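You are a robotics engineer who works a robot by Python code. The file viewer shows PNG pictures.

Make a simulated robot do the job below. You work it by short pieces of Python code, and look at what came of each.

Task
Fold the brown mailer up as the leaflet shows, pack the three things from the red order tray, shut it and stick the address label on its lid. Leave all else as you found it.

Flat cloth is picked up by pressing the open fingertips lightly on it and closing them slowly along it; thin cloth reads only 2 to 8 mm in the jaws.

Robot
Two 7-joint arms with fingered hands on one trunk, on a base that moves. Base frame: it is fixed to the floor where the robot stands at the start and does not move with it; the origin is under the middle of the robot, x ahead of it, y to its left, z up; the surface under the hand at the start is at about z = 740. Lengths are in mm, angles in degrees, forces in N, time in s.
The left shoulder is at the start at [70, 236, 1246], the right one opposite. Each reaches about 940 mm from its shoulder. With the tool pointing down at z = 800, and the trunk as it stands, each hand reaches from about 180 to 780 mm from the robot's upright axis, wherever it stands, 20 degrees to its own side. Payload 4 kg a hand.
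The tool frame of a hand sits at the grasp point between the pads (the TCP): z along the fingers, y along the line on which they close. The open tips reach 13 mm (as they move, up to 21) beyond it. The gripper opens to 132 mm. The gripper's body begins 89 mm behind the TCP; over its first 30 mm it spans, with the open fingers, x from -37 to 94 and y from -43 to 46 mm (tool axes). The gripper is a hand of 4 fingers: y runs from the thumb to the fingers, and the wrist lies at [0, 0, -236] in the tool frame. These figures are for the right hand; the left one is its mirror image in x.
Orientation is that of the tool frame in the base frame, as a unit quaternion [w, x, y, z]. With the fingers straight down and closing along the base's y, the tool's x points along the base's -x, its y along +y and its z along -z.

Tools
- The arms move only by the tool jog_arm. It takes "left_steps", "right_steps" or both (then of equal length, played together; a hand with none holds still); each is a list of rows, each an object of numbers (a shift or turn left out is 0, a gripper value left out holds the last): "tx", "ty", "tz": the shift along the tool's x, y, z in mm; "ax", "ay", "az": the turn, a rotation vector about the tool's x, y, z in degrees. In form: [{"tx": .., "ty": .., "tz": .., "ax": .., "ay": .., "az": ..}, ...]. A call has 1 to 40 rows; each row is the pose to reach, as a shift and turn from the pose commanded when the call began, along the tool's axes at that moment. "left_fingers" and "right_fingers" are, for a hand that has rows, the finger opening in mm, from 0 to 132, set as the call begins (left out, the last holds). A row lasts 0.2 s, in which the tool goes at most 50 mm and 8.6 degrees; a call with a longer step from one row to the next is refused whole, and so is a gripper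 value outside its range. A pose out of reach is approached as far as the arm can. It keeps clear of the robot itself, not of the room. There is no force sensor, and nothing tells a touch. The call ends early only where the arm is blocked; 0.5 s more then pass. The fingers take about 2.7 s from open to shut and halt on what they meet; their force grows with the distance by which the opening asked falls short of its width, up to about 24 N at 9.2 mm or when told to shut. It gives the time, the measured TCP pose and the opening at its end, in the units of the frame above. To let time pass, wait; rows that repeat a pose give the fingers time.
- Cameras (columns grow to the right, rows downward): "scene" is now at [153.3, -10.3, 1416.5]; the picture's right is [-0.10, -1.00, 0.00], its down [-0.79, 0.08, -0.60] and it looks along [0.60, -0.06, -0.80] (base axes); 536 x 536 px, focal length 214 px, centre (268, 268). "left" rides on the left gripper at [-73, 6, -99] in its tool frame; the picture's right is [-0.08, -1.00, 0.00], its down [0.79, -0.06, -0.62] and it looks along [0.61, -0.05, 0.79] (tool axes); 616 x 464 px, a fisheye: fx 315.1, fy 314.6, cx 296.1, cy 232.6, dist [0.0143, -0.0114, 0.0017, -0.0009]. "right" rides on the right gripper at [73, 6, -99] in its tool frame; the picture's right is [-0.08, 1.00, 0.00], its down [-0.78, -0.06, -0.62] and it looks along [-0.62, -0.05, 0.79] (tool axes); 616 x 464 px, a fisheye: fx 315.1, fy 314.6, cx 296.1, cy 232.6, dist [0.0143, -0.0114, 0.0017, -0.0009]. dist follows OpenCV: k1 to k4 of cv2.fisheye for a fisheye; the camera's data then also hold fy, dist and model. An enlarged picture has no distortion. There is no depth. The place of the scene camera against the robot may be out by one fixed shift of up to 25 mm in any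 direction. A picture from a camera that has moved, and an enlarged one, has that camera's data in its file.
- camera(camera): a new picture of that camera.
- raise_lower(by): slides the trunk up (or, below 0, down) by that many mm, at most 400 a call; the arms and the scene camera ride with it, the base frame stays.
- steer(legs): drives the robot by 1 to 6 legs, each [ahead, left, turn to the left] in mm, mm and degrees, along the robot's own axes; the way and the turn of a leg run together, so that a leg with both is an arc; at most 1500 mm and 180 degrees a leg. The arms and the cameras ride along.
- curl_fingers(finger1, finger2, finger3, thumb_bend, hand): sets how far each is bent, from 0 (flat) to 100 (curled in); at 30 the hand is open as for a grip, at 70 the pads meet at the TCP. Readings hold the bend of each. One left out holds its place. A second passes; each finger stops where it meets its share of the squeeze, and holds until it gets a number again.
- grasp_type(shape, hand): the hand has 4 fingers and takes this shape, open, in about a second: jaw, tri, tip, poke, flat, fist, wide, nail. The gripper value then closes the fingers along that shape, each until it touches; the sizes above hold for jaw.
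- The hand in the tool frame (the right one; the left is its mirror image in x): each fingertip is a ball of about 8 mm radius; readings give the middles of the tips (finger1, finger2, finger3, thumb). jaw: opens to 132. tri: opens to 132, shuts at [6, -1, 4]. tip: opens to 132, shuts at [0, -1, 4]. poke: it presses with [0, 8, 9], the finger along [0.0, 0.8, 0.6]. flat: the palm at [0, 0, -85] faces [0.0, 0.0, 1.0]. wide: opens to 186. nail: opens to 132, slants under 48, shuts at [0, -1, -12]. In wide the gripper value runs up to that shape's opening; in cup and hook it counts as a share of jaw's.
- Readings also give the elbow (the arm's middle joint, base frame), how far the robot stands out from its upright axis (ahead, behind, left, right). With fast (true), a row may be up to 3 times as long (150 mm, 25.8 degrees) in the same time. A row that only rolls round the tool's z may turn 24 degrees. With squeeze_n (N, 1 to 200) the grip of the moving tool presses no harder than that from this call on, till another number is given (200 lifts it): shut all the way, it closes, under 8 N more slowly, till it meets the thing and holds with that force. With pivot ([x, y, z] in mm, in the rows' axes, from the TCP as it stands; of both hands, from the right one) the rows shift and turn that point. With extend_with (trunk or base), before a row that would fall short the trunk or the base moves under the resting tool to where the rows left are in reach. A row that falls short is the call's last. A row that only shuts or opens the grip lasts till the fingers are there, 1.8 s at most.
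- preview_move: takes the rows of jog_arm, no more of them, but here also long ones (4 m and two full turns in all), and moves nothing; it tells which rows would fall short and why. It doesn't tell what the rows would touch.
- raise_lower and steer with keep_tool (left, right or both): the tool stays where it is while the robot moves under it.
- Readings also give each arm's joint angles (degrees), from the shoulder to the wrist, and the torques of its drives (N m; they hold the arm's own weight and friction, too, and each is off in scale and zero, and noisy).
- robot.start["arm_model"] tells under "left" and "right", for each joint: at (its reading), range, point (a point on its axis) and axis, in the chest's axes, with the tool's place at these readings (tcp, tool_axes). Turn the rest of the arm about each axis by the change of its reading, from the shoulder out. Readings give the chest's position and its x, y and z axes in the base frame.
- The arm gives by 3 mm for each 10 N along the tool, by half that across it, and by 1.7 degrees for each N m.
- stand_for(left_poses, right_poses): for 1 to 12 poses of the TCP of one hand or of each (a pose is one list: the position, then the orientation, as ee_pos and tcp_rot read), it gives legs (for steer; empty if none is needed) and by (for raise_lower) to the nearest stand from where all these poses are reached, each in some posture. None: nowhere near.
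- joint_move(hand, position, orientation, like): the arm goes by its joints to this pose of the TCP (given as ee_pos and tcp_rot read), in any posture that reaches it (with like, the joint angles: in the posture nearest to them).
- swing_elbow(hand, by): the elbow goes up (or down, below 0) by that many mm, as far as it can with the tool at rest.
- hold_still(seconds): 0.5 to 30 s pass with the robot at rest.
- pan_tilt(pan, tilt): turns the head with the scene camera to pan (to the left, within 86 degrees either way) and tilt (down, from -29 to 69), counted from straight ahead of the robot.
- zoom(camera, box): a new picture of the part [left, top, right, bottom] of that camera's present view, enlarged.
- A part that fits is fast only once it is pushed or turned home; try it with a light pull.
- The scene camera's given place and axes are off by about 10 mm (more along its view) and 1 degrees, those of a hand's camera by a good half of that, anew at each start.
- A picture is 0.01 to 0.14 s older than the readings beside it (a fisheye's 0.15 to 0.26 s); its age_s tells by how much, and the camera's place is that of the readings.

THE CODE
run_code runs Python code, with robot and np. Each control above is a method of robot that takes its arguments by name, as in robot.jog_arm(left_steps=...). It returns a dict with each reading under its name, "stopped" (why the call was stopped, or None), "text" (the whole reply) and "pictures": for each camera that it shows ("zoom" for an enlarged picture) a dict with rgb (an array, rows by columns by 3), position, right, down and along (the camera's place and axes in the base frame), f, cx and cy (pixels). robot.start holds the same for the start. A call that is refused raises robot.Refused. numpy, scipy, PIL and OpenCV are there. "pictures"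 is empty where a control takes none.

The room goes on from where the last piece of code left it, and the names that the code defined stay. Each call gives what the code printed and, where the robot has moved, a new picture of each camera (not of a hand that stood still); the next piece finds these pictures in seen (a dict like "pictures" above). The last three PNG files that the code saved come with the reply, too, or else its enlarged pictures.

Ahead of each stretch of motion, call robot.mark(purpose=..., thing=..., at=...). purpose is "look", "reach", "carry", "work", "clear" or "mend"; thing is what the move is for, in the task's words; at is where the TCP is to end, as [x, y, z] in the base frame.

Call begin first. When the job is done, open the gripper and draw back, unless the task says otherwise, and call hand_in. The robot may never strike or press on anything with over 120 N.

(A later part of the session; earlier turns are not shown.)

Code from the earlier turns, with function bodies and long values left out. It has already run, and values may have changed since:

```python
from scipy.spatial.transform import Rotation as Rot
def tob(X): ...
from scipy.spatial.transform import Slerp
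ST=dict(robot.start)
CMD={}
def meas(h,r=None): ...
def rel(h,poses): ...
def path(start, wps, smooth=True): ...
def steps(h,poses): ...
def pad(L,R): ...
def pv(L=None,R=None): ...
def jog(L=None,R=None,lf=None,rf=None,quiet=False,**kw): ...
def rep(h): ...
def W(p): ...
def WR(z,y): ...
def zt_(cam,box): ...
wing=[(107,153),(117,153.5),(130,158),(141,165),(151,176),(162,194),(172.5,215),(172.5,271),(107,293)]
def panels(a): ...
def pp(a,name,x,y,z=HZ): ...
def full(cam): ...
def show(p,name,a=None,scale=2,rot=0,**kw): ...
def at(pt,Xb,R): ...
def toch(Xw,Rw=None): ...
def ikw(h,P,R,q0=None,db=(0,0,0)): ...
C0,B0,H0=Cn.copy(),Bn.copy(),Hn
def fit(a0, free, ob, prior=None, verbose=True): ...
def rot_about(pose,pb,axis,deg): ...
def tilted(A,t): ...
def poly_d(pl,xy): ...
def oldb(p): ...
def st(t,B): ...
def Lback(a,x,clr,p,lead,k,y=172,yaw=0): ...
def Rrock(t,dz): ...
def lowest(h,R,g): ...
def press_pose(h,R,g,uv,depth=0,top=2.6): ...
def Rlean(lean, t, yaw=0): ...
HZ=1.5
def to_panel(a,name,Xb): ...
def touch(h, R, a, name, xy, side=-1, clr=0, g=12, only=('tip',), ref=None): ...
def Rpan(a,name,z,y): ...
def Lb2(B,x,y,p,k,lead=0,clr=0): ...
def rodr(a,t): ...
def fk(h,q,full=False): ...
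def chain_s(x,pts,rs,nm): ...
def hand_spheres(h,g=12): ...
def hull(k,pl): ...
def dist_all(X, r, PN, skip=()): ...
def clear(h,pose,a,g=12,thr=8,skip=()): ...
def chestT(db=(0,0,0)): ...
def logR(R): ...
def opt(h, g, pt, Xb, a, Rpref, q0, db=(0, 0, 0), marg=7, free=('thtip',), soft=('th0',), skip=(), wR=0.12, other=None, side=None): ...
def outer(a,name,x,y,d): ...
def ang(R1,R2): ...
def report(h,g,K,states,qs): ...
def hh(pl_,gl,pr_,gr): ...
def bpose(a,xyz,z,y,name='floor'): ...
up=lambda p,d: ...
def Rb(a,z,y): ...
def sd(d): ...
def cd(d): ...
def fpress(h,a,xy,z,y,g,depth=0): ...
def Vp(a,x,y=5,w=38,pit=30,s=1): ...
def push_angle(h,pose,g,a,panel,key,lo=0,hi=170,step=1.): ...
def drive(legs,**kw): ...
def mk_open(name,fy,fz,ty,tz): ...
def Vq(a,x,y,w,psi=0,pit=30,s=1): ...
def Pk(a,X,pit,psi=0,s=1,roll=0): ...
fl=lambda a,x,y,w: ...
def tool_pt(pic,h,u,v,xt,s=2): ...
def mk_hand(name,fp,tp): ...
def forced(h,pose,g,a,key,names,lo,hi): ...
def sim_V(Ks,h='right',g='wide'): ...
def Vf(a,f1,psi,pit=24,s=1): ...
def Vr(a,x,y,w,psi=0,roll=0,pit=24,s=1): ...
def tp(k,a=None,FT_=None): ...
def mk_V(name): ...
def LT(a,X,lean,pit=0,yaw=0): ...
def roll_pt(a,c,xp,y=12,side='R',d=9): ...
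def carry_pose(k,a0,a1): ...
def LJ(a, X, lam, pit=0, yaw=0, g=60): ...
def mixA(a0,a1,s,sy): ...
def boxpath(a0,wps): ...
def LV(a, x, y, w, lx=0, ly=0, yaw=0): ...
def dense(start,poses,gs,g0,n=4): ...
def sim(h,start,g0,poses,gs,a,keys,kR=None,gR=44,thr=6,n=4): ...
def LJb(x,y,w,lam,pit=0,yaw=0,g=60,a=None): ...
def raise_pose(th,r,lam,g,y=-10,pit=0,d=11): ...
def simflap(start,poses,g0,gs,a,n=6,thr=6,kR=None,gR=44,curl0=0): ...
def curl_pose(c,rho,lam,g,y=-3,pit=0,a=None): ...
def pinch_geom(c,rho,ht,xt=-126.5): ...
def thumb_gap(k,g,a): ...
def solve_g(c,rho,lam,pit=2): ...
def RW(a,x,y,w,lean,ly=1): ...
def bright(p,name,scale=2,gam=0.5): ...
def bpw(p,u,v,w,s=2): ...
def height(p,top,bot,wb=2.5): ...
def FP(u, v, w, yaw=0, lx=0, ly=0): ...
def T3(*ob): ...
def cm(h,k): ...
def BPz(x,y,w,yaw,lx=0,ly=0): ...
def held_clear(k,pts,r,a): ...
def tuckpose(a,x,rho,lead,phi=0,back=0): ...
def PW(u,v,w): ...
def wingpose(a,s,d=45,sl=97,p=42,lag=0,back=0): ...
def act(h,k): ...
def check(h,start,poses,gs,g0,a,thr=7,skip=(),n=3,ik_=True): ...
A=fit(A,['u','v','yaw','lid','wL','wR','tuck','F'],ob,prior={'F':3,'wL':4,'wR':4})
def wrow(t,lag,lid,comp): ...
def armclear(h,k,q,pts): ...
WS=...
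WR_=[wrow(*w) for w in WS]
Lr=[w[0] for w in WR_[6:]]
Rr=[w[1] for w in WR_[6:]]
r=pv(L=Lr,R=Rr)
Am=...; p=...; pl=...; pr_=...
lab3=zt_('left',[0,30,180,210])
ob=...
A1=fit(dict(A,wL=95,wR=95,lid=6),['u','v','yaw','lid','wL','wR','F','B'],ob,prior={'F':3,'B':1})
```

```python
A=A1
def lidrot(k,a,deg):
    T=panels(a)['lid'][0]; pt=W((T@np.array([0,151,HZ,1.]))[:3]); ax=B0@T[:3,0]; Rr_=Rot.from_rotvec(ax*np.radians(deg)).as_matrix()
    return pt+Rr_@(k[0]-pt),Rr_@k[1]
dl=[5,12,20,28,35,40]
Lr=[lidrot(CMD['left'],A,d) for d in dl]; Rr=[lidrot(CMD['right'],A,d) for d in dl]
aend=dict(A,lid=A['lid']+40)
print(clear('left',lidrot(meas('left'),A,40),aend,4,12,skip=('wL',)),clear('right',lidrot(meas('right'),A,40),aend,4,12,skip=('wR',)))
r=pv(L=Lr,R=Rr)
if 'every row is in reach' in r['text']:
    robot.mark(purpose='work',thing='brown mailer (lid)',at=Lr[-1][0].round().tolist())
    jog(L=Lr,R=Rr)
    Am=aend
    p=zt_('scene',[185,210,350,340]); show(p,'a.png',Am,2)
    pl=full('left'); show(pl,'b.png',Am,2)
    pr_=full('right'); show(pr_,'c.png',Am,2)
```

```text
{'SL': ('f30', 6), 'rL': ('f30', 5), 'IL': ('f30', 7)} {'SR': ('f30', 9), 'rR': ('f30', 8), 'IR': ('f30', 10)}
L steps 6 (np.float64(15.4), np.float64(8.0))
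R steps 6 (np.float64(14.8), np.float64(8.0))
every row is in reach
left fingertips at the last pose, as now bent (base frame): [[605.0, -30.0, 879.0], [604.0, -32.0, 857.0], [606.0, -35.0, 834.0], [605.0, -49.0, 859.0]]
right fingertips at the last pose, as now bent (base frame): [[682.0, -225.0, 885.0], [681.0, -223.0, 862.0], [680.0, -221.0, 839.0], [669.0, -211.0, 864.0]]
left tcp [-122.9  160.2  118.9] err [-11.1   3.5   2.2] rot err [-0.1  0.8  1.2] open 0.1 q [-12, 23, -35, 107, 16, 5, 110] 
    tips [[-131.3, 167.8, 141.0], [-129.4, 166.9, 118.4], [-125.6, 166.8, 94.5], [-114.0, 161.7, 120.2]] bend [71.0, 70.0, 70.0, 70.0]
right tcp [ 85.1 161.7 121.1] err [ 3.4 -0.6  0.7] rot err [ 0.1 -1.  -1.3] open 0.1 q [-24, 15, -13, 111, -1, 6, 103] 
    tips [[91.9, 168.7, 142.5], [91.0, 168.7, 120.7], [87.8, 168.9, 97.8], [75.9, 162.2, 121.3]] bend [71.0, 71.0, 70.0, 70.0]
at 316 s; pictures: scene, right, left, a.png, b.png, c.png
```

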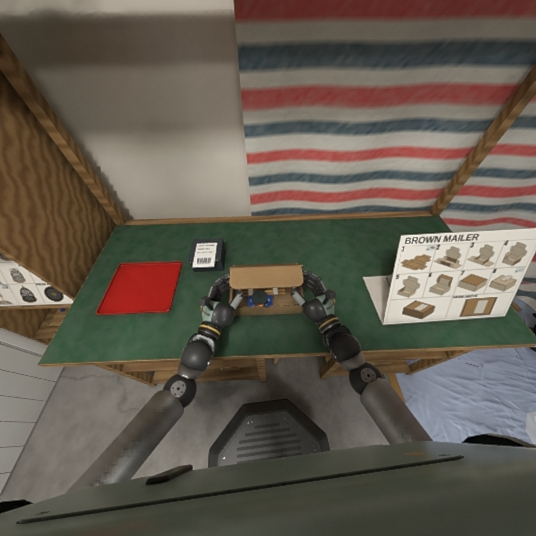

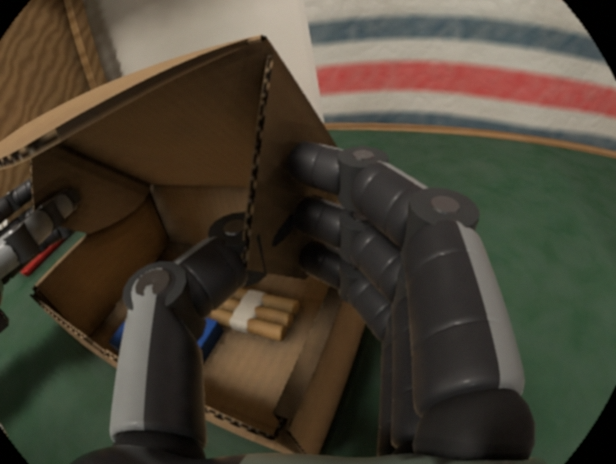

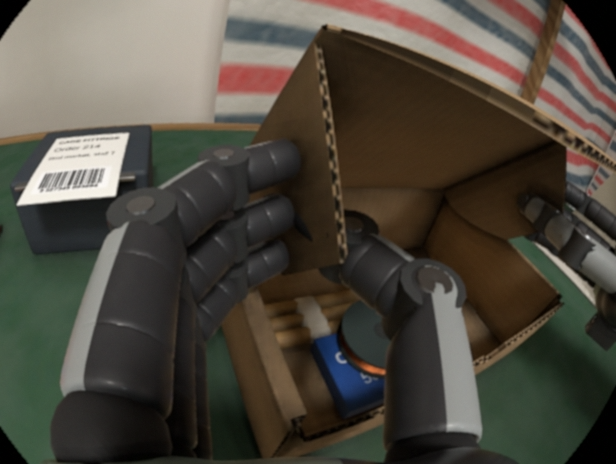

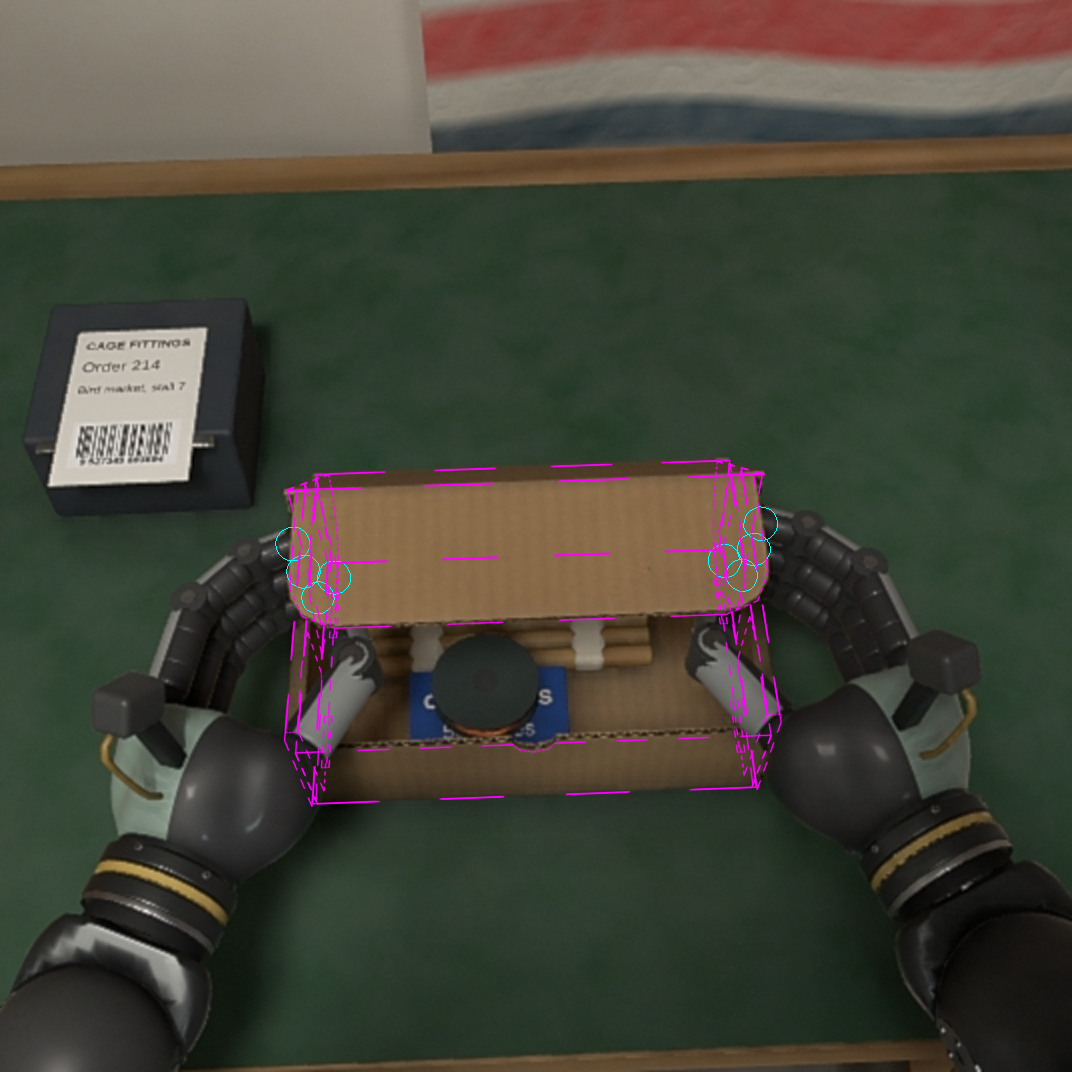

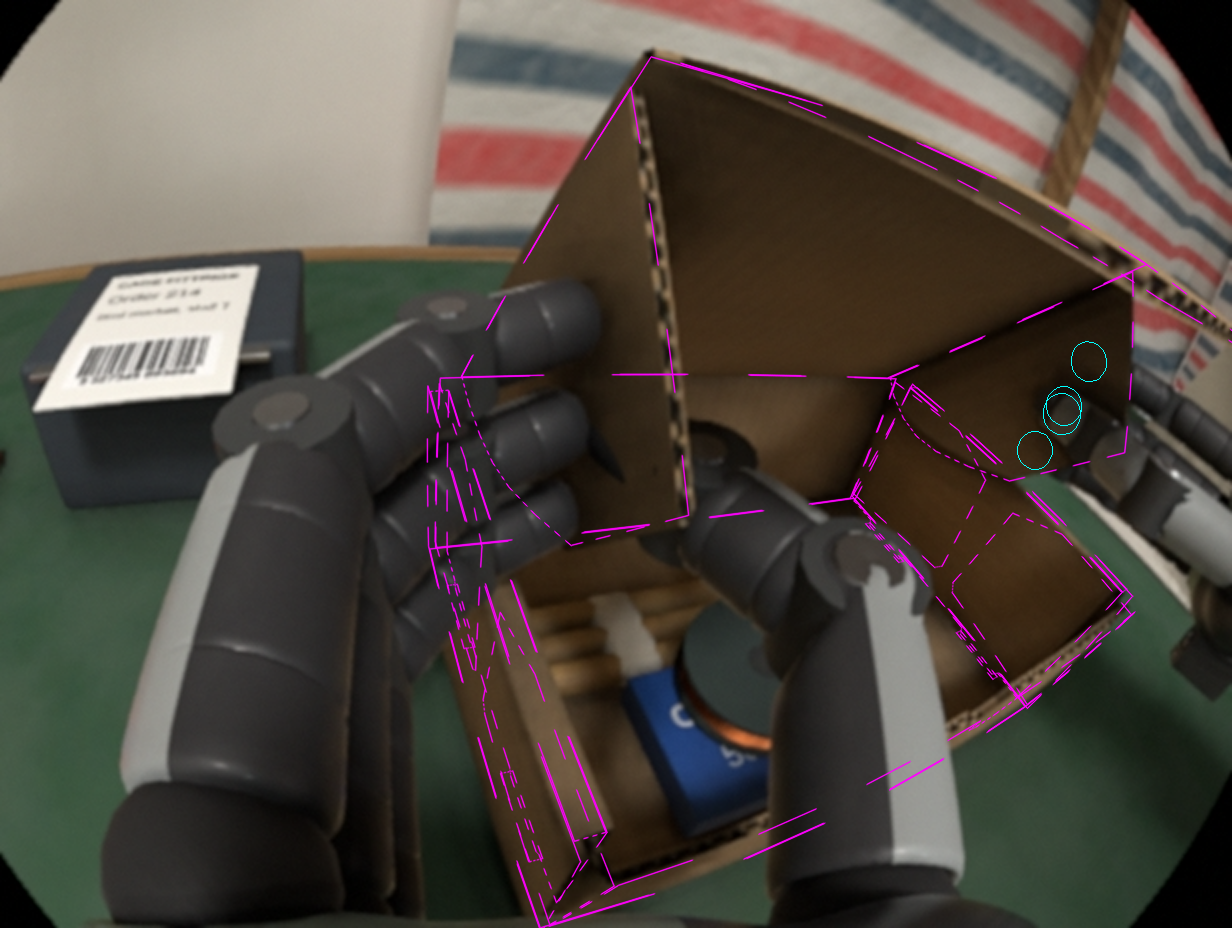

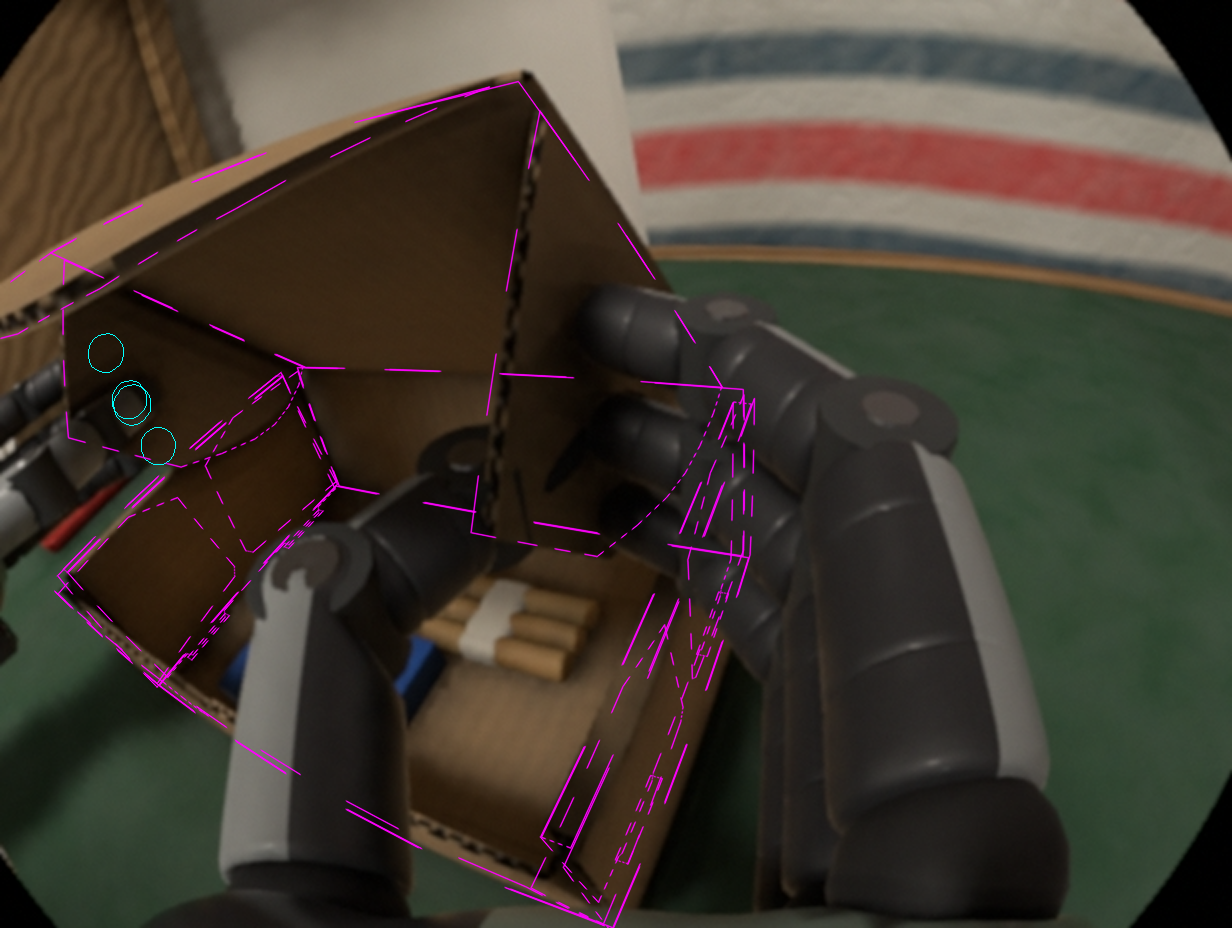

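```python
import time
print(wing,HZ)
ps=zt_('scene',[185,170,350,340]); show(ps,'a.png',aend,2)
pl_=full('left'); pr_=full('right'); show(pl_,'b.png',aend,2); show(pr_,'c.png',aend,2)
rep('left');rep('right')
```

```text
[(107, 153), (117, 153.5), (130, 158), (141, 165), (151, 176), (162, 194), (172.5, 215), (172.5, 271), (107, 293)] 1.5
left tcp [-122.9  160.2  118.9] err [-11.1   3.5   2.2] rot err [-0.1  0.8  1.2] open 0.1 q [-12, 23, -35, 107, 16, 5, 110] 
    tips [[-131.3, 167.8, 141.0], [-129.4, 166.9, 118.4], [-125.6, 166.8, 94.5], [-114.0, 161.7, 120.2]] bend [71.0, 70.0, 70.0, 70.0]
right tcp [ 85.1 161.7 121.1] err [ 3.4 -0.6  0.7] rot err [ 0.1 -1.  -1.3] open 0.1 q [-24, 15, -13, 111, -1, 6, 103] 
    tips [[91.9, 168.7, 142.5], [91.0, 168.7, 120.7], [87.8, 168.9, 97.8], [75.9, 162.2, 121.3]] bend [71.0, 71.0, 70.0, 70.0]
at 316 s; pictures: a.png, b.png, c.png
```

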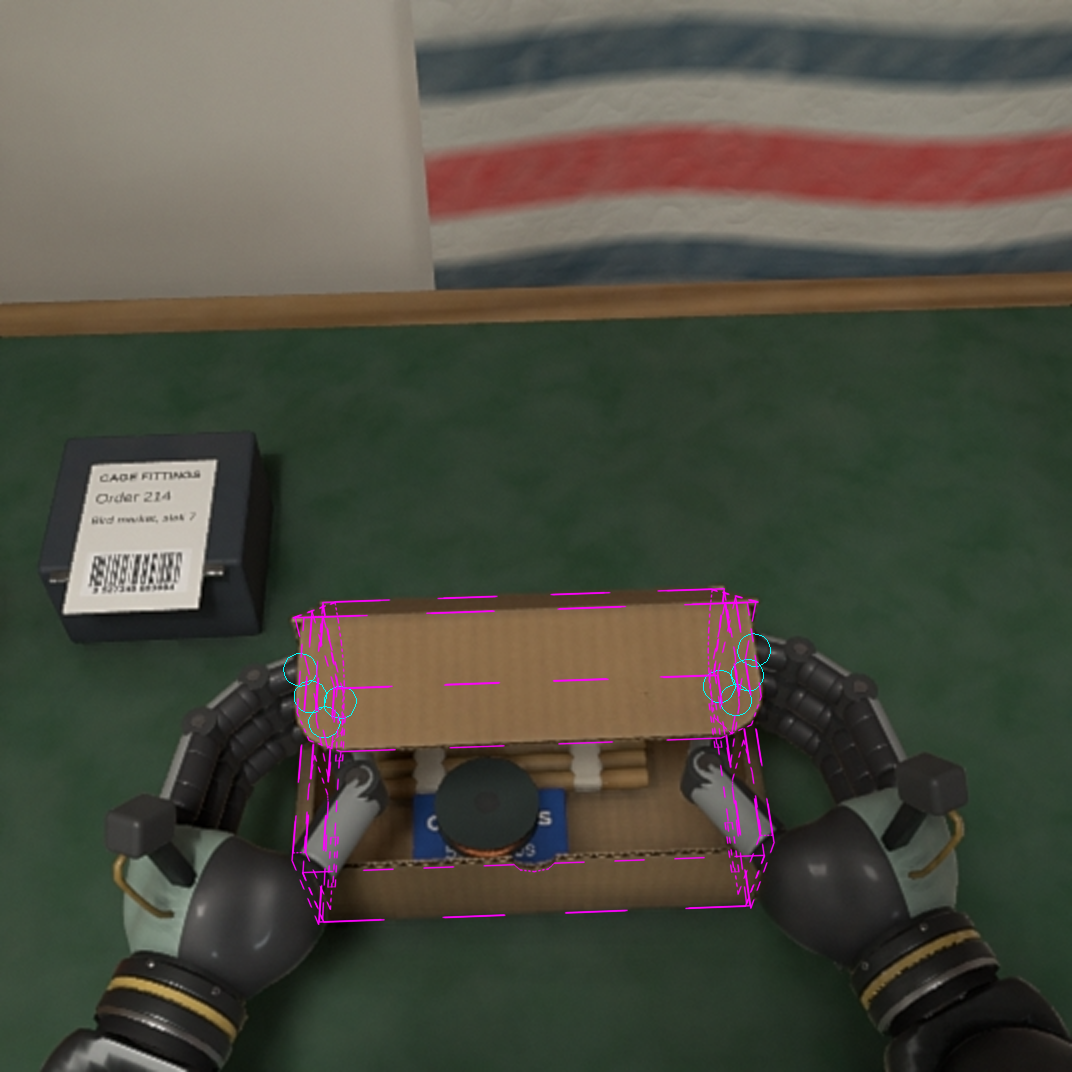

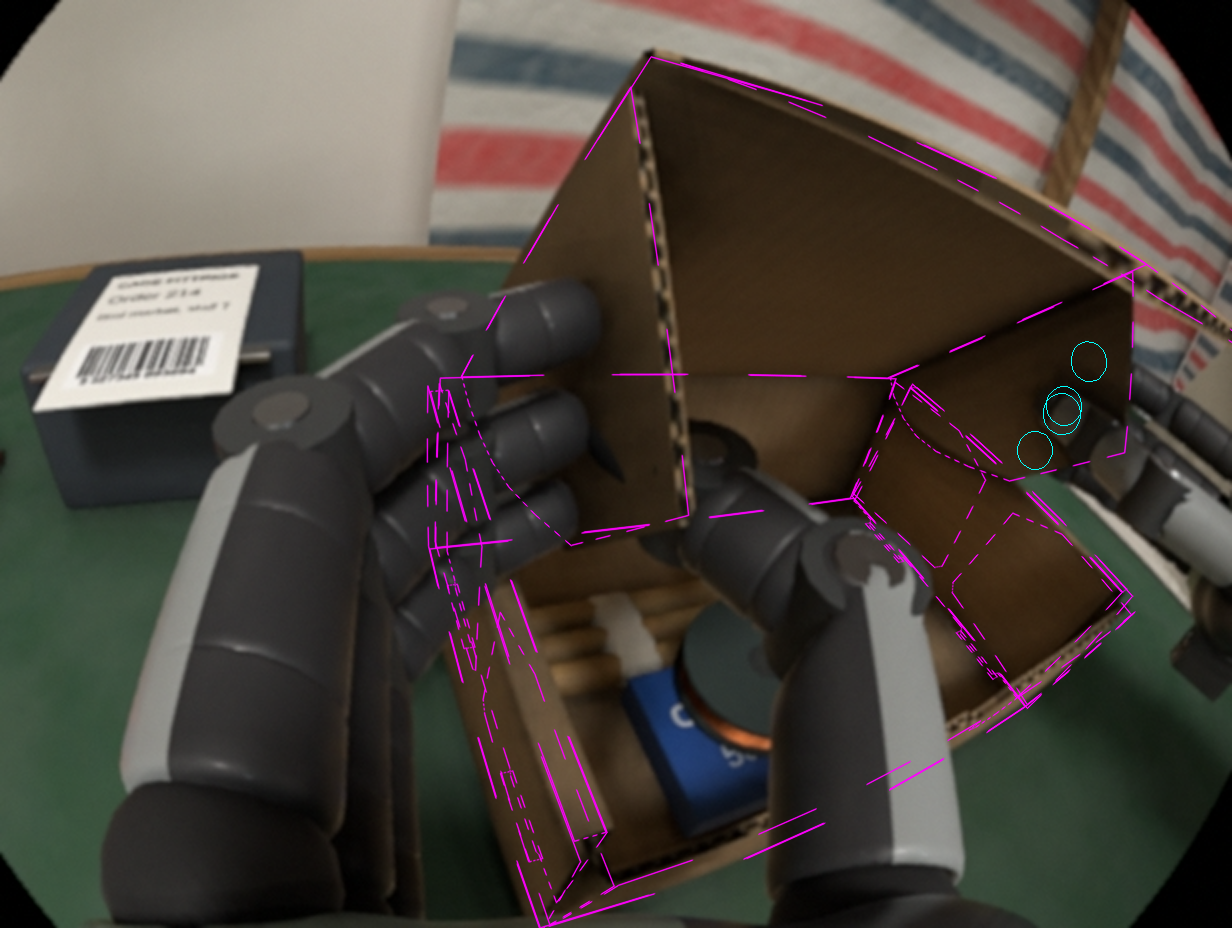

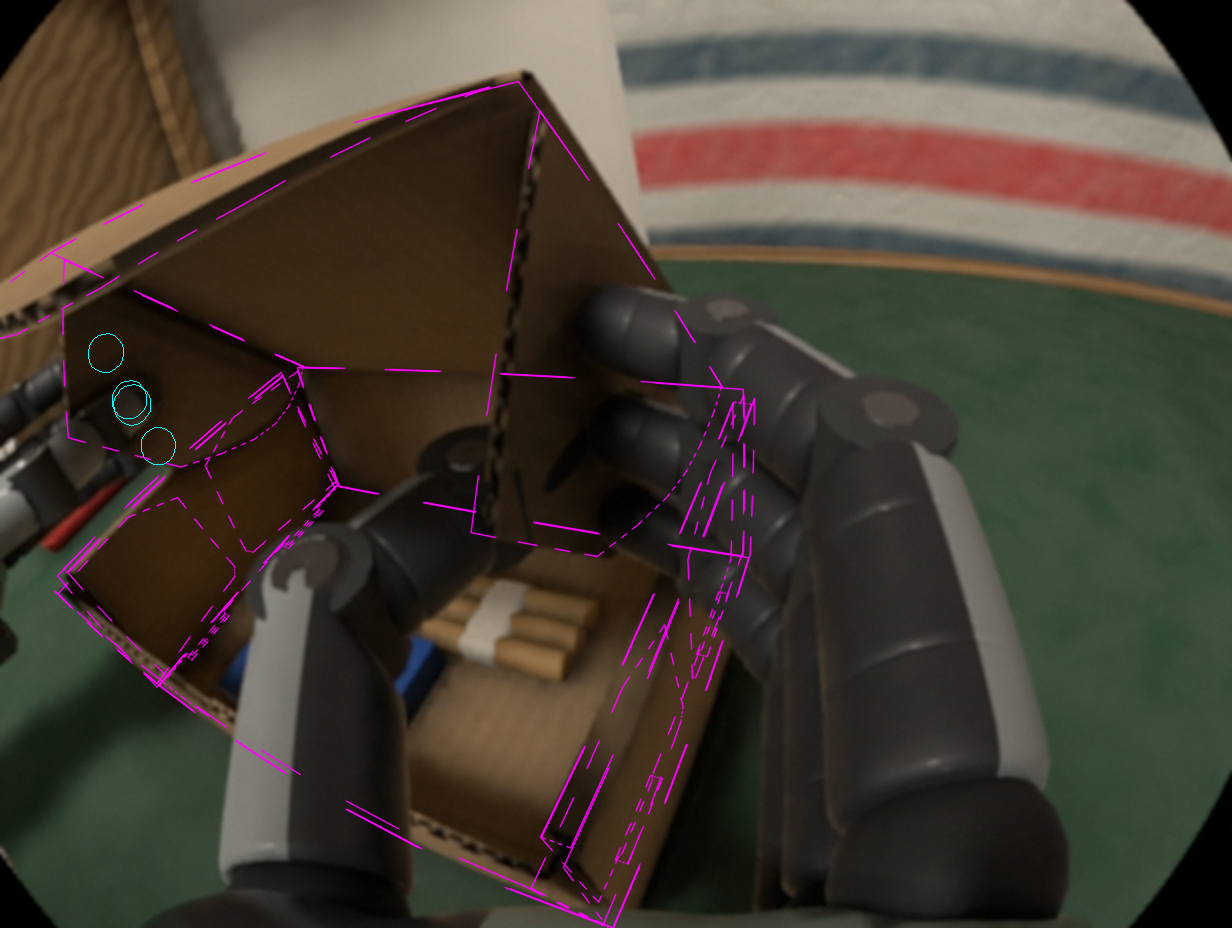

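```python
A=dict(aend); Aw=dict(A,wL=85,wR=85)
for h in ('left','right'):
    P,R_=CMD[h]; print(h,tob(P).round(1),(B0.T@R_).T.round(2).tolist())
print('hinge',to_panel(A,'floor',pp(A,'lid',0,151)).round(1),'corner',to_panel(A,'floor',pp(A,'lid',0,300)).round(1),'tip',to_panel(A,'floor',pp(A,'tuck',0,370)).round(1),'Ftop',to_panel(A,'floor',pp(A,'F',0,-150.5)).round(1))
print('spool top',T3((ps,487,803),(pl_,762,660)))
print(ST['chest position'] if 'chest position' in ST else [k for k in ST])
for k in ST:
    if 'chest' in k or 'elbow' in k or 'trunk' in k: print(k,ST[k])
PT=np.array([0,2.5,4.4])
def st(a,al,th): return dict(a,lid=round(180-a['B']-al,2),tuck=th)
def tk(a,al,th,rho,R_,x=0,lead=0):
    b=st(a,al,th); return at(PT,pp(b,'tuck',x,300+rho,-9+lead),R_),R_
def RH(pitch,yaw,roll=0):
    # right hand, camera up, pointing +v turned to the left by yaw, pitched down
    z=np.array([-sd(yaw)*cd(pitch),cd(yaw)*cd(pitch),-sd(pitch)]); R_=WR(z,[cd(yaw),sd(yaw),0]); return R_@Rot.from_euler('z',roll,degrees=True).as_matrix()
for pitch,yaw,roll in [(40,25,0),(35,25,0),(45,30,0),(40,15,0),(40,25,-20),(40,25,20)]:
    R_=RH(pitch,yaw,roll); print(pitch,yaw,roll)
    q=ST['right_joint angles']
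    for al,th,rho in [(49.6,53,52),(42,85,46),(30,100,42),(20,100,40)]:
        k=tk(Aw,al,th,rho,R_); q,ep,er,el,wr=ikw('right',*k,q)
        S,nm=hand_spheres('right','poke'); X=tob(k[0]+S[:,:3]@k[1].T); D=dist_all(X,S[:,3],panels(st(Aw,al,th)),())
        ok=np.array([not(n.startswith('th')) for n in nm])
        print('  ',al,th,tob(k[0]).round(),np.round(q).astype(int).tolist(),ep,{kk:(nm[d.argmin()],round(float(d.min())),round(float(d[ok].min()))) for kk,d in D.items() if d.min()<12})
```

```text
left [-111.9  156.7  116.7] [[0.13, -0.02, -0.99], [-0.92, 0.36, -0.13], [0.36, 0.93, 0.03]]
right [ 81.7 162.3 120.4] [[0.1, 0.03, 0.99], [0.91, 0.4, -0.1], [-0.4, 0.92, 0.01]]
hinge [-0.  84.8 76.2] corner [ -0.  -11.8 189.6] tip [ -0.  -81.8 185.6] Ftop [  0.  -83.4  75.6]
spool top ([-44.1, 153.3, 28.3], [0.7, 0.7])
[141.2, -316.5, 1247.0]
left_elbow [12.7, 15.2, 922.4]
right_elbow [237.1, -623.9, 929.7]
trunk travel left (down, up) [-727.0, 213.0]
chest position [141.2, -316.5, 1247.0]
chest axes [[0.907, 0.4211, -0.0009], [-0.4211, 0.907, 0.0001], [0.0009, 0.0003, 1.0]]
40 25 0
   49.6 53 [-21. 106. 200.] [15, 31, -58, 137, 32, -80, 105] 0.0 {'tuck': ('thtip', 0, 2)}
   42 85 [-21. 103. 155.] [4, 25, -53, 133, 37, -70, 91] 0.0 {'tuck': ('thtip', 0, 14)}
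   30 100 [-21. 102. 118.] [-3, 23, -48, 129, 29, -63, 94] 0.0 {'lid': ('f1c1', 8, 8), 'tuck': ('thtip', 0, 6)}
   20 100 [-21.  98.  93.] [-5, 24, -48, 126, 27, -59, 95] 0.0 {'F': ('thtip', 7, 8), 'lid': ('f1c1', 2, 2), 'tuck': ('thtip', 0, 0)}
35 25 0
   49.6 53 [-21. 105. 200.] [0, 15, -50, 137, 55, -68, 63] 0.0 {'tuck': ('f3c1', -1, -1)}
   42 85 [-21. 103. 155.] [-1, 25, -51, 133, 37, -61, 89] 0.0 {'tuck': ('thtip', 0, 12)}
   30 100 [-21. 101. 117.] [-3, 27, -51, 128, 32, -55, 95] 0.0 {'lid': ('f1c1', 11, 11), 'tuck': ('thtip', 0, 9)}
   20 100 [-21.  97.  92.] [-4, 27, -52, 125, 31, -51, 97] 0.0 {'F': ('f3c1', 5, 5), 'lid': ('f1c1', 4, 4), 'tuck': ('thtip', 0, 3)}
45 30 0
   49.6 53 [-21. 106. 200.] [5, 14, -44, 136, 41, -87, 71] 0.0 {'tuck': ('thtip', 0, 4)}
   42 85 [-21. 103. 155.] [-10, 4, -29, 133, 14, -77, 78] 0.0 {'tuck': ('thtip', 0, 14)}
   30 100 [-21. 102. 118.] [-9, 13, -29, 129, -5, -70, 103] 0.0 {'lid': ('f1c1', 3, 3), 'tuck': ('thtip', 0, 2)}
   20 100 [-21.  98.  93.] [-9, 17, -32, 127, -1, -65, 103] 0.0 {'F': ('thtip', 7, 9), 'lid': ('f1c1', -4, -4), 'tuck': ('f1c1', -5, -5)}
40 15 0
   49.6 53 [-22. 106. 200.] [-10, -23, -40, 134, 82, -53, 8] 0.0 {'tuck': ('thtip', 0, 5)}
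   42 85 [-22. 103. 155.] [-11, -8, -43, 130, 70, -56, 35] 0.0 {'tuck': ('thtip', 0, 19)}
   30 100 [-22. 102. 118.] [-9, 4, -47, 126, 61, -56, 56] 0.0 {'tuck': ('thtip', 0, 11)}
   20 100 [-22.  98.  93.] [-8, 10, -50, 123, 56, -54, 68] 0.0 {'F': ('thtip', 7, 12), 'lid': ('f1c1', 7, 7), 'tuck': ('thtip', 0, 5)}
40 25 -20
   49.6 53 [-20. 105. 199.] [15, 31, -57, 137, 29, -80, 87] 0.0 {'tuck': ('thtip', 0, 9)}
   42 85 [-20. 103. 154.] [6, 28, -55, 133, 35, -71, 76] 0.0 {'tuck': ('thtip', 0, 14)}
   30 100 [-20. 101. 117.] [1, 27, -52, 129, 29, -64, 78] 0.0 {'lid': ('f1c1', 9, 9), 'tuck': ('thtip', 0, 8)}
   20 100 [-20.  97.  92.] [0, 28, -53, 126, 29, -60, 81] 0.0 {'F': ('th0', 6, 13), 'lid': ('f1c1', 2, 2), 'tuck': ('thtip', 0, 1)}
40 25 20
   49.6 53 [-21. 106. 201.] [19, 30, -64, 137, 47, -80, 114] 0.0 {'tuck': ('thtip', 0, 4)}
   42 85 [-21. 104. 156.] [0, 21, -50, 133, 40, -70, 103] 0.0 {'tuck': ('thtip', 0, 16)}
   30 100 [-21. 102. 118.] [-8, 18, -42, 129, 28, -62, 106] 0.0 {'tuck': ('thtip', 0, 7)}
   20 100 [-21.  98.  93.] [-10, 18, -42, 126, 25, -58, 109] 0.0 {'F': ('thtip', 7, 10), 'lid': ('f1c1', 8, 8), 'tuck': ('thtip', 0, 2)}
at 316 s; pictures: none, as the robot has not moved
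```

```python
sh=lambda k,d:(k[0]+B0@np.array(d,float),k[1])
kL=sh(CMD['left'],[-17,1,0]); kR=sh(CMD['right'],[13,0,0])
R0=RH(42,18,-8); kT0=cm('right',tk(Aw,49.6,53,52,R0))
Rmid=Slerp([0,1],Rot.from_matrix([kR[1],R0]))
Rx=[sh(kR,[1,0,0]),sh(kR,[2,-3,1])]
Rx+=path(Rx[-1],[(*sh(kR,[8,-55,3]),2),(W([88,62,160]),Rmid(0.25).as_matrix(),2),(W([45,62,222]),Rmid(0.7).as_matrix(),3),(*up(kT0,30),3)])
gs=[10,20,30]+[40]*(len(Rx)-3)
print(check('right',kR,Rx,gs,4,Aw,thr=5))
print([hh(kL,4,k,40)[2] for k in Rx])
# left backstop candidates
def BS(lx,ly,yaw,w=58,x=0,g=30,gap=1.0,a=None):
    a=a or st(Aw,30,100); y=110
    for i in range(4):
        X=fl(a,x,y,w); k=FP(X[0],X[1],X[2],yaw+a['yaw'],lx,ly); S,nm=hand_spheres('left',g); Xs=tob(k[0]+S[:,:3]@k[1].T); D=dist_all(Xs,S[:,3],panels(a),())
        d=np.minimum(D['B'],D['lid']); y-=d.min()-gap
    return k,nm[d.argmin()],to_panel(a,'floor',Xs[d.argmin()]).round()
for lx,ly,yaw in [(30,0,180),(40,0,180),(20,0,180),(30,0,0),(40,0,0),(30,10,180),(30,10,0)]:
    k,n_,Xc=BS(lx,ly,yaw); q,ep,er,el,wr=ikw('left',*k)
    print(lx,ly,yaw,tob(k[0]).round(),n_,Xc,np.round(q).astype(int).tolist(),ep,el,wr,clear('left',k,Aw,30,12))
```

```text
right 0.0 [ 95. 162. 120.] {'wR': ('f3tip', -2)} 0
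right 0.3 [ 95. 162. 120.] {'wR': ('f3tip', -1)} 0
right 0.7 [ 96. 162. 120.] {'wR': ('f3tip', 0)} 0.0
right 1.0 [ 96. 161. 121.] {'wR': ('thtip', 2)} 0
right 1.3 [ 96. 160. 121.] {'wR': ('thtip', 3)} 0
right 1.7 [ 97. 159. 121.] {'wR': ('thtip', 4)} 0.0
right 2.0 [ 99. 150. 122.] {'wR': ('thtip', 5)} 0
right 2.3 [101. 141. 122.] {'wR': ('thtip', 4)} 0
right 2.7 [103. 132. 122.] {'wR': ('thtip', 5)} 0.0
right 7.7 [ 63.  57. 208.] {} 9.7
right 8.7 [ 45.  62. 222.] {} 21.8
right 9.7 [ 27.  71. 225.] {} 16.4
right 10.7 [  5.  86. 228.] {} 1.6
right 11.7 [-20. 105. 229.] {} 5.9
right 12 rows, steps 31.1 6.7 q end [-9, -23, -40, 137, 84, -56, -6]
False
[152, 152, 156, 157, 154, 155, 155, 151, 142, 128, 112, 97]
30 0 180 [-20. 295.  58.] f32 [-59.  98.  76.] [51, -14, 16, 31, -50, -78, 137] 0.0 [-207.  -30.  320.] [-138.  295.  263.] {'B': ('f32', 1), 'lid': ('f32', 1)}
40 0 180 [-20. 295.  58.] f32 [-67.  98.  75.] [52, -13, 26, 26, -51, -76, 130] 0.0 [-221.  -28.  320.] [-172.  295.  239.] {'B': ('f32', 1), 'lid': ('f32', 1)}
20 0 180 [-20. 294.  58.] f31 [-51.  97.  79.] [50, -16, 7, 36, -42, -83, 136] 0.0 [-190.  -36.  318.] [-101.  294.  280.] {'B': ('f31', 1), 'lid': ('f31', 1)}
30 0 0 [-20. 293.  58.] f10 [23. 96. 76.] [79, -1, -112, 34, -47, 35, 44] 0.0 [-252.   20.  430.] [-138.  293.  263.] {'B': ('f10', 1), 'lid': ('cam', -4)}
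40 0 0 [-20. 293.  58.] f10 [20. 95. 74.] [76, 4, -107, 35, -43, 39, 41] 0.0 [-278.   16.  411.] [-172.  293.  239.] {'B': ('f10', 1), 'lid': ('cam', -10)}
30 10 180 [-20. 298.  58.] f32 [-63.  96.  82.] [42, -15, 11, 48, -54, -75, 138] 0.0 [-197.  -66.  276.] [-137.  262.  261.] {'B': ('f32', 1), 'lid': ('f32', 1)}
30 10 0 [-20. 297.  58.] f10 [23. 96. 77.] [73, 9, -92, 50, -51, 9, 33] 0.0 [-309.   11.  404.] [-137.  262.  261.] {'B': ('f10', 1), 'lid': ('cam', -15)}
at 316 s; pictures: none, as the robot has not moved
```

```python
def pclear(k,b,h='right'):
    S,nm=hand_spheres(h,'poke'); X=tob(k[0]+S[:,:3]@k[1].T); D=dist_all(X,S[:,3],panels(b),())
    ok=np.array([n!='thtip' and n!='th0' for n in nm]); return min(float(d[ok].min()) for d in D.values())
print(hand_spheres('right','poke')[1])
SHR=tob(fk('right',ST['right_joint angles'],True)[2][1]@np.array(ST['chest axes'])+ST['chest position']); print(SHR)
res=[]
for pitch in (10,20,30,40,50,60):
  for yaw in (10,25,40):
    for roll in (-40,-20,0):
        R_=RH(pitch,yaw,roll); k=tk(Aw,49.6,53,54,R_); ku=up(k,22)
        dw=np.linalg.norm(tob(ku[0]-236*R_[:,2])-SHR)
        c0=pclear(k,st(Aw,49.6,53)); k1=tk(Aw,20,100,40,R_); c1=pclear(k1,st(Aw,20,100))
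        k2=at(PT,pp(st(Aw,0,85),'lid',0,275,-9),R_),R_; c2=pclear(k2,st(Aw,0,85))
        print(pitch,yaw,roll,'dw',round(dw),'clear',round(c0),round(c1),round(c2))
q,ep,er,el,wr=ikw('right',*kT0); print(q,np.linalg.norm(wr-SHR))
print([j['range'] for j in robot.start['arm_model']['right']['joints']] if 'joints' in robot.start['arm_model']['right'] else robot.start['arm_model']['right'])
```

```text
['palm', 'palm', 'palm', 'palm', 'palm', 'palm', 'palm', 'palm', 'palm', 'palm', 'palm', 'palm', 'palm', 'palm', 'palm', 'palm', 'palm', 'palm', 'neck', 'neck', 'wrist', 'wrist', 'wrist', 'cam', 'cam', 'cam', 'sidebox', 'sidebox', 'f1ctip', 'f1c0', 'f1c0', 'f1c0', 'f1c1', 'f1c1', 'f1c1', 'f1c1', 'f1c2', 'f1c2', 'f1c2', 'f1c2', 'f2ctip', 'f2c0', 'f2c0', 'f2c0', 'f2c1', 'f2c1', 'f2c1', 'f2c1', 'f2c2', 'f2c2', 'f2c2', 'f2c2', 'f3ctip', 'f3c0', 'f3c0', 'f3c0', 'f3c1', 'f3c1', 'f3c1', 'f3c1', 'f3c2', 'f3c2', 'f3c2', 'f3c2', 'thtip', 'th0', 'th0', 'th0', 'th1', 'th1', 'th1', 'th1', 'th2', 'th2', 'th2', 'th2']
[ 206.90111954 -287.58888809  506.35444346]
10 10 -40 dw 350 clear -6 -1 -10
10 10 -20 dw 350 clear -3 2 -8
10 10 0 dw 349 clear 2 5 -10
10 25 -40 dw 332 clear -5 0 -10
10 25 -20 dw 331 clear -7 -2 -9
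10 25 0 dw 331 clear -4 -4 -10
10 40 -40 dw 335 clear -5 -2 -10
10 40 -20 dw 334 clear -9 -5 -9
10 40 0 dw 334 clear -9 -9 -11
20 10 -40 dw 329 clear -4 2 -6
20 10 -20 dw 329 clear 0 5 -2
20 10 0 dw 329 clear 4 8 -7
20 25 -40 dw 310 clear -2 3 -6
20 25 -20 dw 310 clear -2 3 -4
20 25 0 dw 310 clear -6 -2 -10
20 40 -40 dw 313 clear -2 -2 -6
20 40 -20 dw 313 clear -3 0 -5
20 40 0 dw 313 clear -10 -8 -10
30 10 -40 dw 318 clear -1 5 -3
30 10 -20 dw 318 clear 3 7 1
30 10 0 dw 318 clear 6 11 -3
30 25 -40 dw 300 clear 0 6 -3
30 25 -20 dw 300 clear 3 7 1
30 25 0 dw 300 clear -3 2 -6
30 40 -40 dw 303 clear 0 -4 -3
30 40 -20 dw 303 clear 3 0 1
30 40 0 dw 303 clear -6 -3 -6
40 10 -40 dw 319 clear 2 6 0
40 10 -20 dw 320 clear 5 5 4
40 10 0 dw 320 clear 9 8 2
40 25 -40 dw 303 clear 3 5 0
40 25 -20 dw 304 clear 6 1 4
40 25 0 dw 304 clear 2 0 0
40 40 -40 dw 306 clear 3 -7 0
40 40 -20 dw 306 clear 6 -4 4
40 40 0 dw 306 clear 1 -7 0
50 10 -40 dw 332 clear 5 -1 3
50 10 -20 dw 332 clear 8 -2 7
50 10 0 dw 333 clear 11 2 7
50 25 -40 dw 319 clear 6 -1 3
50 25 -20 dw 319 clear 8 -5 7
50 25 0 dw 320 clear 8 -5 6
50 40 -40 dw 321 clear 6 -10 3
50 40 -20 dw 321 clear 8 -8 7
50 40 0 dw 321 clear 7 -10 6
60 10 -40 dw 354 clear 8 -6 7
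60 10 -20 dw 355 clear 10 -7 9
60 10 0 dw 355 clear 12 -5 12
60 25 -40 dw 345 clear 8 -6 7
60 25 -20 dw 345 clear 10 -8 9
60 25 0 dw 346 clear 13 -10 12
60 40 -40 dw 346 clear 8 -10 7
60 40 -20 dw 346 clear 10 -10 9
60 40 0 dw 347 clear 13 -10 12
[ 33.9493372   36.23563303 -73.89699942 136.20973321  22.77096475
 -87.82643061 126.45251334] 320.54187107140075
{'at': [108.53, 48.03, -110.13, 90.01, -83.76, 12.17, 40.52], 'range': [[-66.0, 170.0], [-23.0, 147.0], [-147.0, 147.0], [2.0, 144.0], [-84.0, 84.0], [-115.0, 115.0], [-172.0, 172.0]], 'point': [[65.5, -161.9, 0.6], [65.5, -235.1, 0.6], [131.5, -312.6, 23.0], [309.7, -473.7, 72.1], [545.7, -321.1, 50.2], [556.9, -333.7, -26.4], [557.2, -333.7, -81.4]], 'axis': [[0.0, -1.0, 0.0003], [0.3212, -0.0003, -0.947], [0.6333, -0.7435, 0.215], [-0.0592, 0.2305, 0.9713], [0.6334, -0.7433, 0.215], [0.7605, 0.6493, 0.0041], [0.0059, -0.0006, -1.0]], 'slides': [False, False, False, False, False, False, False], 'tcp': [558.3, -333.8, -262.7], 'tool_axes': [[-1.0, 0.0005, -0.0059], [0.0005, 1.0, -0.0006], [0.0059, -0.0006, -1.0]]}
at 316 s; pictures: none, as the robot has not moved
```

```python
R0=RH(52,6,0); kT0=cm('right',tk(Aw,49.6,53,52,R0))
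Rx=[sh(kR,[1,0,0]),sh(kR,[2,-3,1])]
Rx+=path(Rx[-1],[(*sh(kR,[8,-58,3]),2),(W([72,58,150]),RH(8,14,3),2),(W([12,58,205]),RH(26,6,0),3),(W([-15,82,228]),RH(41,5,0),2),(*up(kT0,26),2)])
gs=[10,20,30]+[40]*(len(Rx)-3)
print(check('right',kR,Rx,gs,4,Aw,thr=6,ik_=False))
print([round(np.linalg.norm(tob(k[0]-236*k[1][:,2])-SHR)) for k in Rx]); print([hh(kL,4,k,40)[2] for k in Rx])
pv(None,[kR]+Rx);
```

```text
right 0.0 [ 95. 162. 120.] {'wR': ('f3tip', -2)} 0
right 0.3 [ 95. 162. 120.] {'wR': ('f3tip', -1)} 0
right 0.7 [ 96. 162. 120.] {'wR': ('f3tip', 0)} 0
right 1.0 [ 96. 161. 121.] {'wR': ('thtip', 2)} 0
right 1.3 [ 96. 160. 121.] {'wR': ('thtip', 3)} 0
right 1.7 [ 97. 159. 121.] {'wR': ('thtip', 4)} 0
right 2.0 [ 99. 150. 122.] {'wR': ('thtip', 4)} 0
right 2.3 [102. 140. 122.] {'wR': ('thtip', 3)} 0
right 2.7 [105. 130. 122.] {'wR': ('thtip', 4)} 0
right 13 rows, steps 32.4 7.5 q end [-24, 15, -13, 111, -1, 6, 103]
False
[454, 451, 437, 424, 387, 353, 322, 302, 295, 295, 308, 323, 341]
[152, 152, 158, 158, 147, 137, 126, 114, 107, 104, 101, 97, 95]
R steps 14 (np.float64(32.4), np.float64(7.5))
right hand would fall short: row 9, 10, 11, 12, 13, 14 (row 9: the arm would meet the robot's body; short by 6.0 mm and 1.0 degrees; another posture of the arm reaches the last pose; with extend_with the robot looks for a place from which the rows are in reach)
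right fingertips at the last pose, as now bent (base frame): [[604.0, -143.0, 978.0], [588.0, -151.0, 964.0], [573.0, -159.0, 949.0], [581.0, -137.0, 964.0]]
at 316 s; pictures: scene
```

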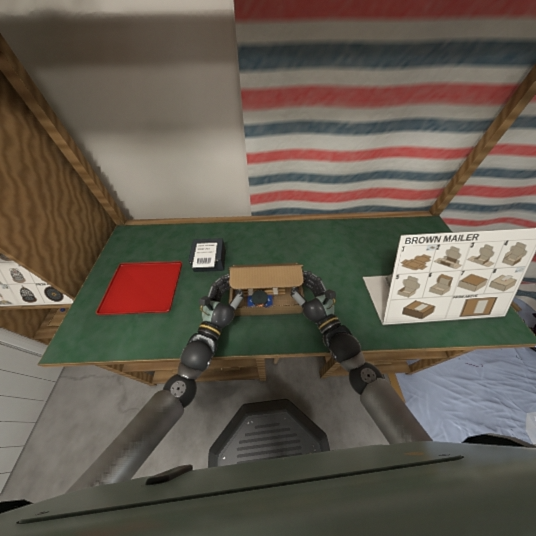

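```python
R0=RH(56,22,0); kT0=cm('right',tk(Aw,49.6,53,52,R0))
Rx=[sh(kR,[1,0,0]),sh(kR,[2,-3,1])]
Rx+=path(Rx[-1],[(*sh(kR,[8,-56,3]),2),(W([130,100,150]),RH(12,34,3),2),(W([128,122,200]),RH(34,42,0),3),(W([80,124,232]),RH(54,40,0),3),(*up(kT0,26),3)])
gs=[10,20,30]+[40]*(len(Rx)-3)
print(check('right',kR,Rx,gs,4,Aw,thr=6,ik_=False))
print([round(np.linalg.norm(tob(k[0]-236*k[1][:,2])-SHR)) for k in Rx]); print([hh(kL,4,k,40)[2] for k in Rx])
R1=RH(35,12,0); Sl=Slerp([0,1],Rot.from_matrix([R0,R1]))
seq=[(49.6,53,52,0),(46,70,49,.2),(42,85,46,.45),(36,96,43,.7),(28,100,41,.9),(20,100,40,1)]
Tk=[cm('right',tk(Aw,al,th,rho,Sl(s).as_matrix())) for al,th,rho,s in seq]
print([round(pclear(act('right',k),st(Aw,al,th))) for k,(al,th,_,_) in zip(Tk,seq)])
R2=RH(54,16,0); Pr=[(at(PT,pp(st(Aw,al,88),'lid',0,278,z),R2),R2) for al,z in((20,-20),(0,-9))]
pv(None,[kR]+Rx+Tk+Pr);
```

```text
right 0.0 [ 95. 162. 120.] {'wR': ('f3tip', -2)} 0
right 0.3 [ 95. 162. 120.] {'wR': ('f3tip', -1)} 0
right 0.7 [ 96. 162. 120.] {'wR': ('f3tip', 0)} 0
right 1.0 [ 96. 161. 121.] {'wR': ('thtip', 2)} 0
right 1.3 [ 96. 160. 121.] {'wR': ('thtip', 3)} 0
right 1.7 [ 97. 159. 121.] {'wR': ('thtip', 4)} 0
right 15 rows, steps 41.0 8.4 q end [-24, 15, -13, 111, -1, 6, 103]
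False
[454, 451, 434, 425, 396, 368, 344, 328, 321, 311, 309, 319, 316, 320, 335]
[152, 152, 149, 157, 177, 191, 195, 200, 203, 199, 189, 174, 151, 124, 96]
[12, 15, 17, 16, 13, 9]
R steps 24 (np.float64(70.5), np.float64(19.4))
right hand would fall short: row 12, 13, 14, 15, 16, 17, 18, 19, 22 (row 12: joint 5, 7 at its end (1 is at the shoulder); short by 20.0 mm and 6.0 degrees; another posture of the arm reaches the last pose; with extend_with the robot looks for a place from which the rows are in reach)
right fingertips at the last pose, as now bent (base frame): [[625.0, -130.0, 843.0], [611.0, -141.0, 829.0], [597.0, -152.0, 815.0], [601.0, -129.0, 829.0]]
at 316 s; pictures: scene
```

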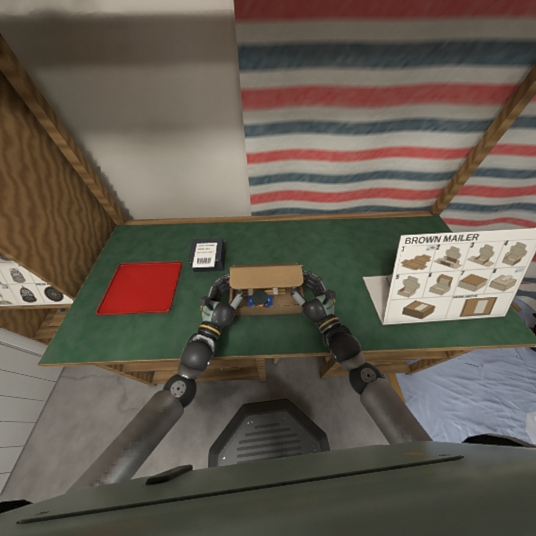

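```python
def pvq(L=None,R=None):
    L,R=pad(L,R); kw={}
    if L: kw['left_steps']=rel('left',L)
    if R: kw['right_steps']=rel('right',R)
    t=robot.preview_move(**kw)['text']; return ' | '.join(l[:230] for l in t.split('\n') if 'fingertips' not in l)
def mkR(wps,o0):
    R0=RH(*o0); kT0=cm('right',tk(Aw,49.6,53,52,R0))
    Rx=[sh(kR,[1,0,0]),sh(kR,[2,-3,1])]
    Rx+=path(Rx[-1],[(*sh(kR,[8,-56,3]),2)]+[(W(p),RH(*o),n) for p,o,n in wps]+[(*up(kT0,26),3)])
    R1=RH(35,12,0); Sl=Slerp([0,1],Rot.from_matrix([R0,R1]))
    Tk=[cm('right',tk(Aw,al,th,rho,Sl(s).as_matrix())) for al,th,rho,s in seq]
    return Rx,Tk
cands=[([([135,105,140],(22,23,0),3),([135,135,190],(44,28,-10),3),([85,135,232],(60,28,-20),3)],(56,20,-15)),
([([135,105,140],(22,20,-5),3),([135,140,190],(44,20,-15),3),([85,140,235],(62,20,-25),3)],(58,15,-15)),
([([135,105,140],(22,15,0),3),([135,140,190],(44,10,0),3),([85,140,235],(62,10,0),3)],(58,10,0)),
([([135,105,150],(15,23,-15),3),([135,140,200],(35,28,-30),3),([85,140,235],(55,28,-35),3)],(56,20,-25))]
for wps,o0 in cands:
    Rx,Tk=mkR(wps,o0); print([round(np.linalg.norm(tob(k[0]-236*k[1][:,2])-SHR)) for k in Rx]); print(pvq(None,[kR]+Rx+Tk+Pr))
```

```text
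[454, 451, 434, 425, 393, 363, 338, 321, 313, 312, 313, 319, 333, 330, 329, 336]
right hand would fall short: row 12, 13, 14, 15, 16, 17, 18, 19, 20, 23 (row 12: joint 5, 7 at its end (1 is at the shoulder); short by 20.0 mm and 6.0 degrees; another posture of the arm reaches the last pose; with extend_with th
[454, 451, 434, 425, 392, 362, 335, 318, 309, 309, 311, 321, 340, 338, 338, 344]
right hand would fall short: row 11, 12, 13, 14, 15, 16, 17, 18, 19, 20, 23 (row 11: joint 7 at its end (1 is at the shoulder); short by 3.0 mm and 1.0 degrees; another posture of the arm reaches the last pose; with extend_with th
[454, 451, 434, 425, 391, 359, 332, 313, 305, 305, 308, 320, 340, 340, 342, 349]
right hand would fall short: row 14, 23 (row 14: joint 6 at its end (1 is at the shoulder); short by 5.0 mm and 1.0 degrees; another posture of the arm reaches the last pose; with extend_with the robot looks for a place from which
[454, 451, 434, 425, 400, 373, 348, 328, 316, 309, 305, 309, 323, 323, 325, 335]
right hand would fall short: row 13, 14, 15, 16, 17, 18, 19, 20, 21, 23 (row 13: joint 5, 7 at its end (1 is at the shoulder); short by 9.0 mm and 3.0 degrees; another posture of the arm reaches the last pose; with extend_with the
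at 316 s; pictures: scene
```

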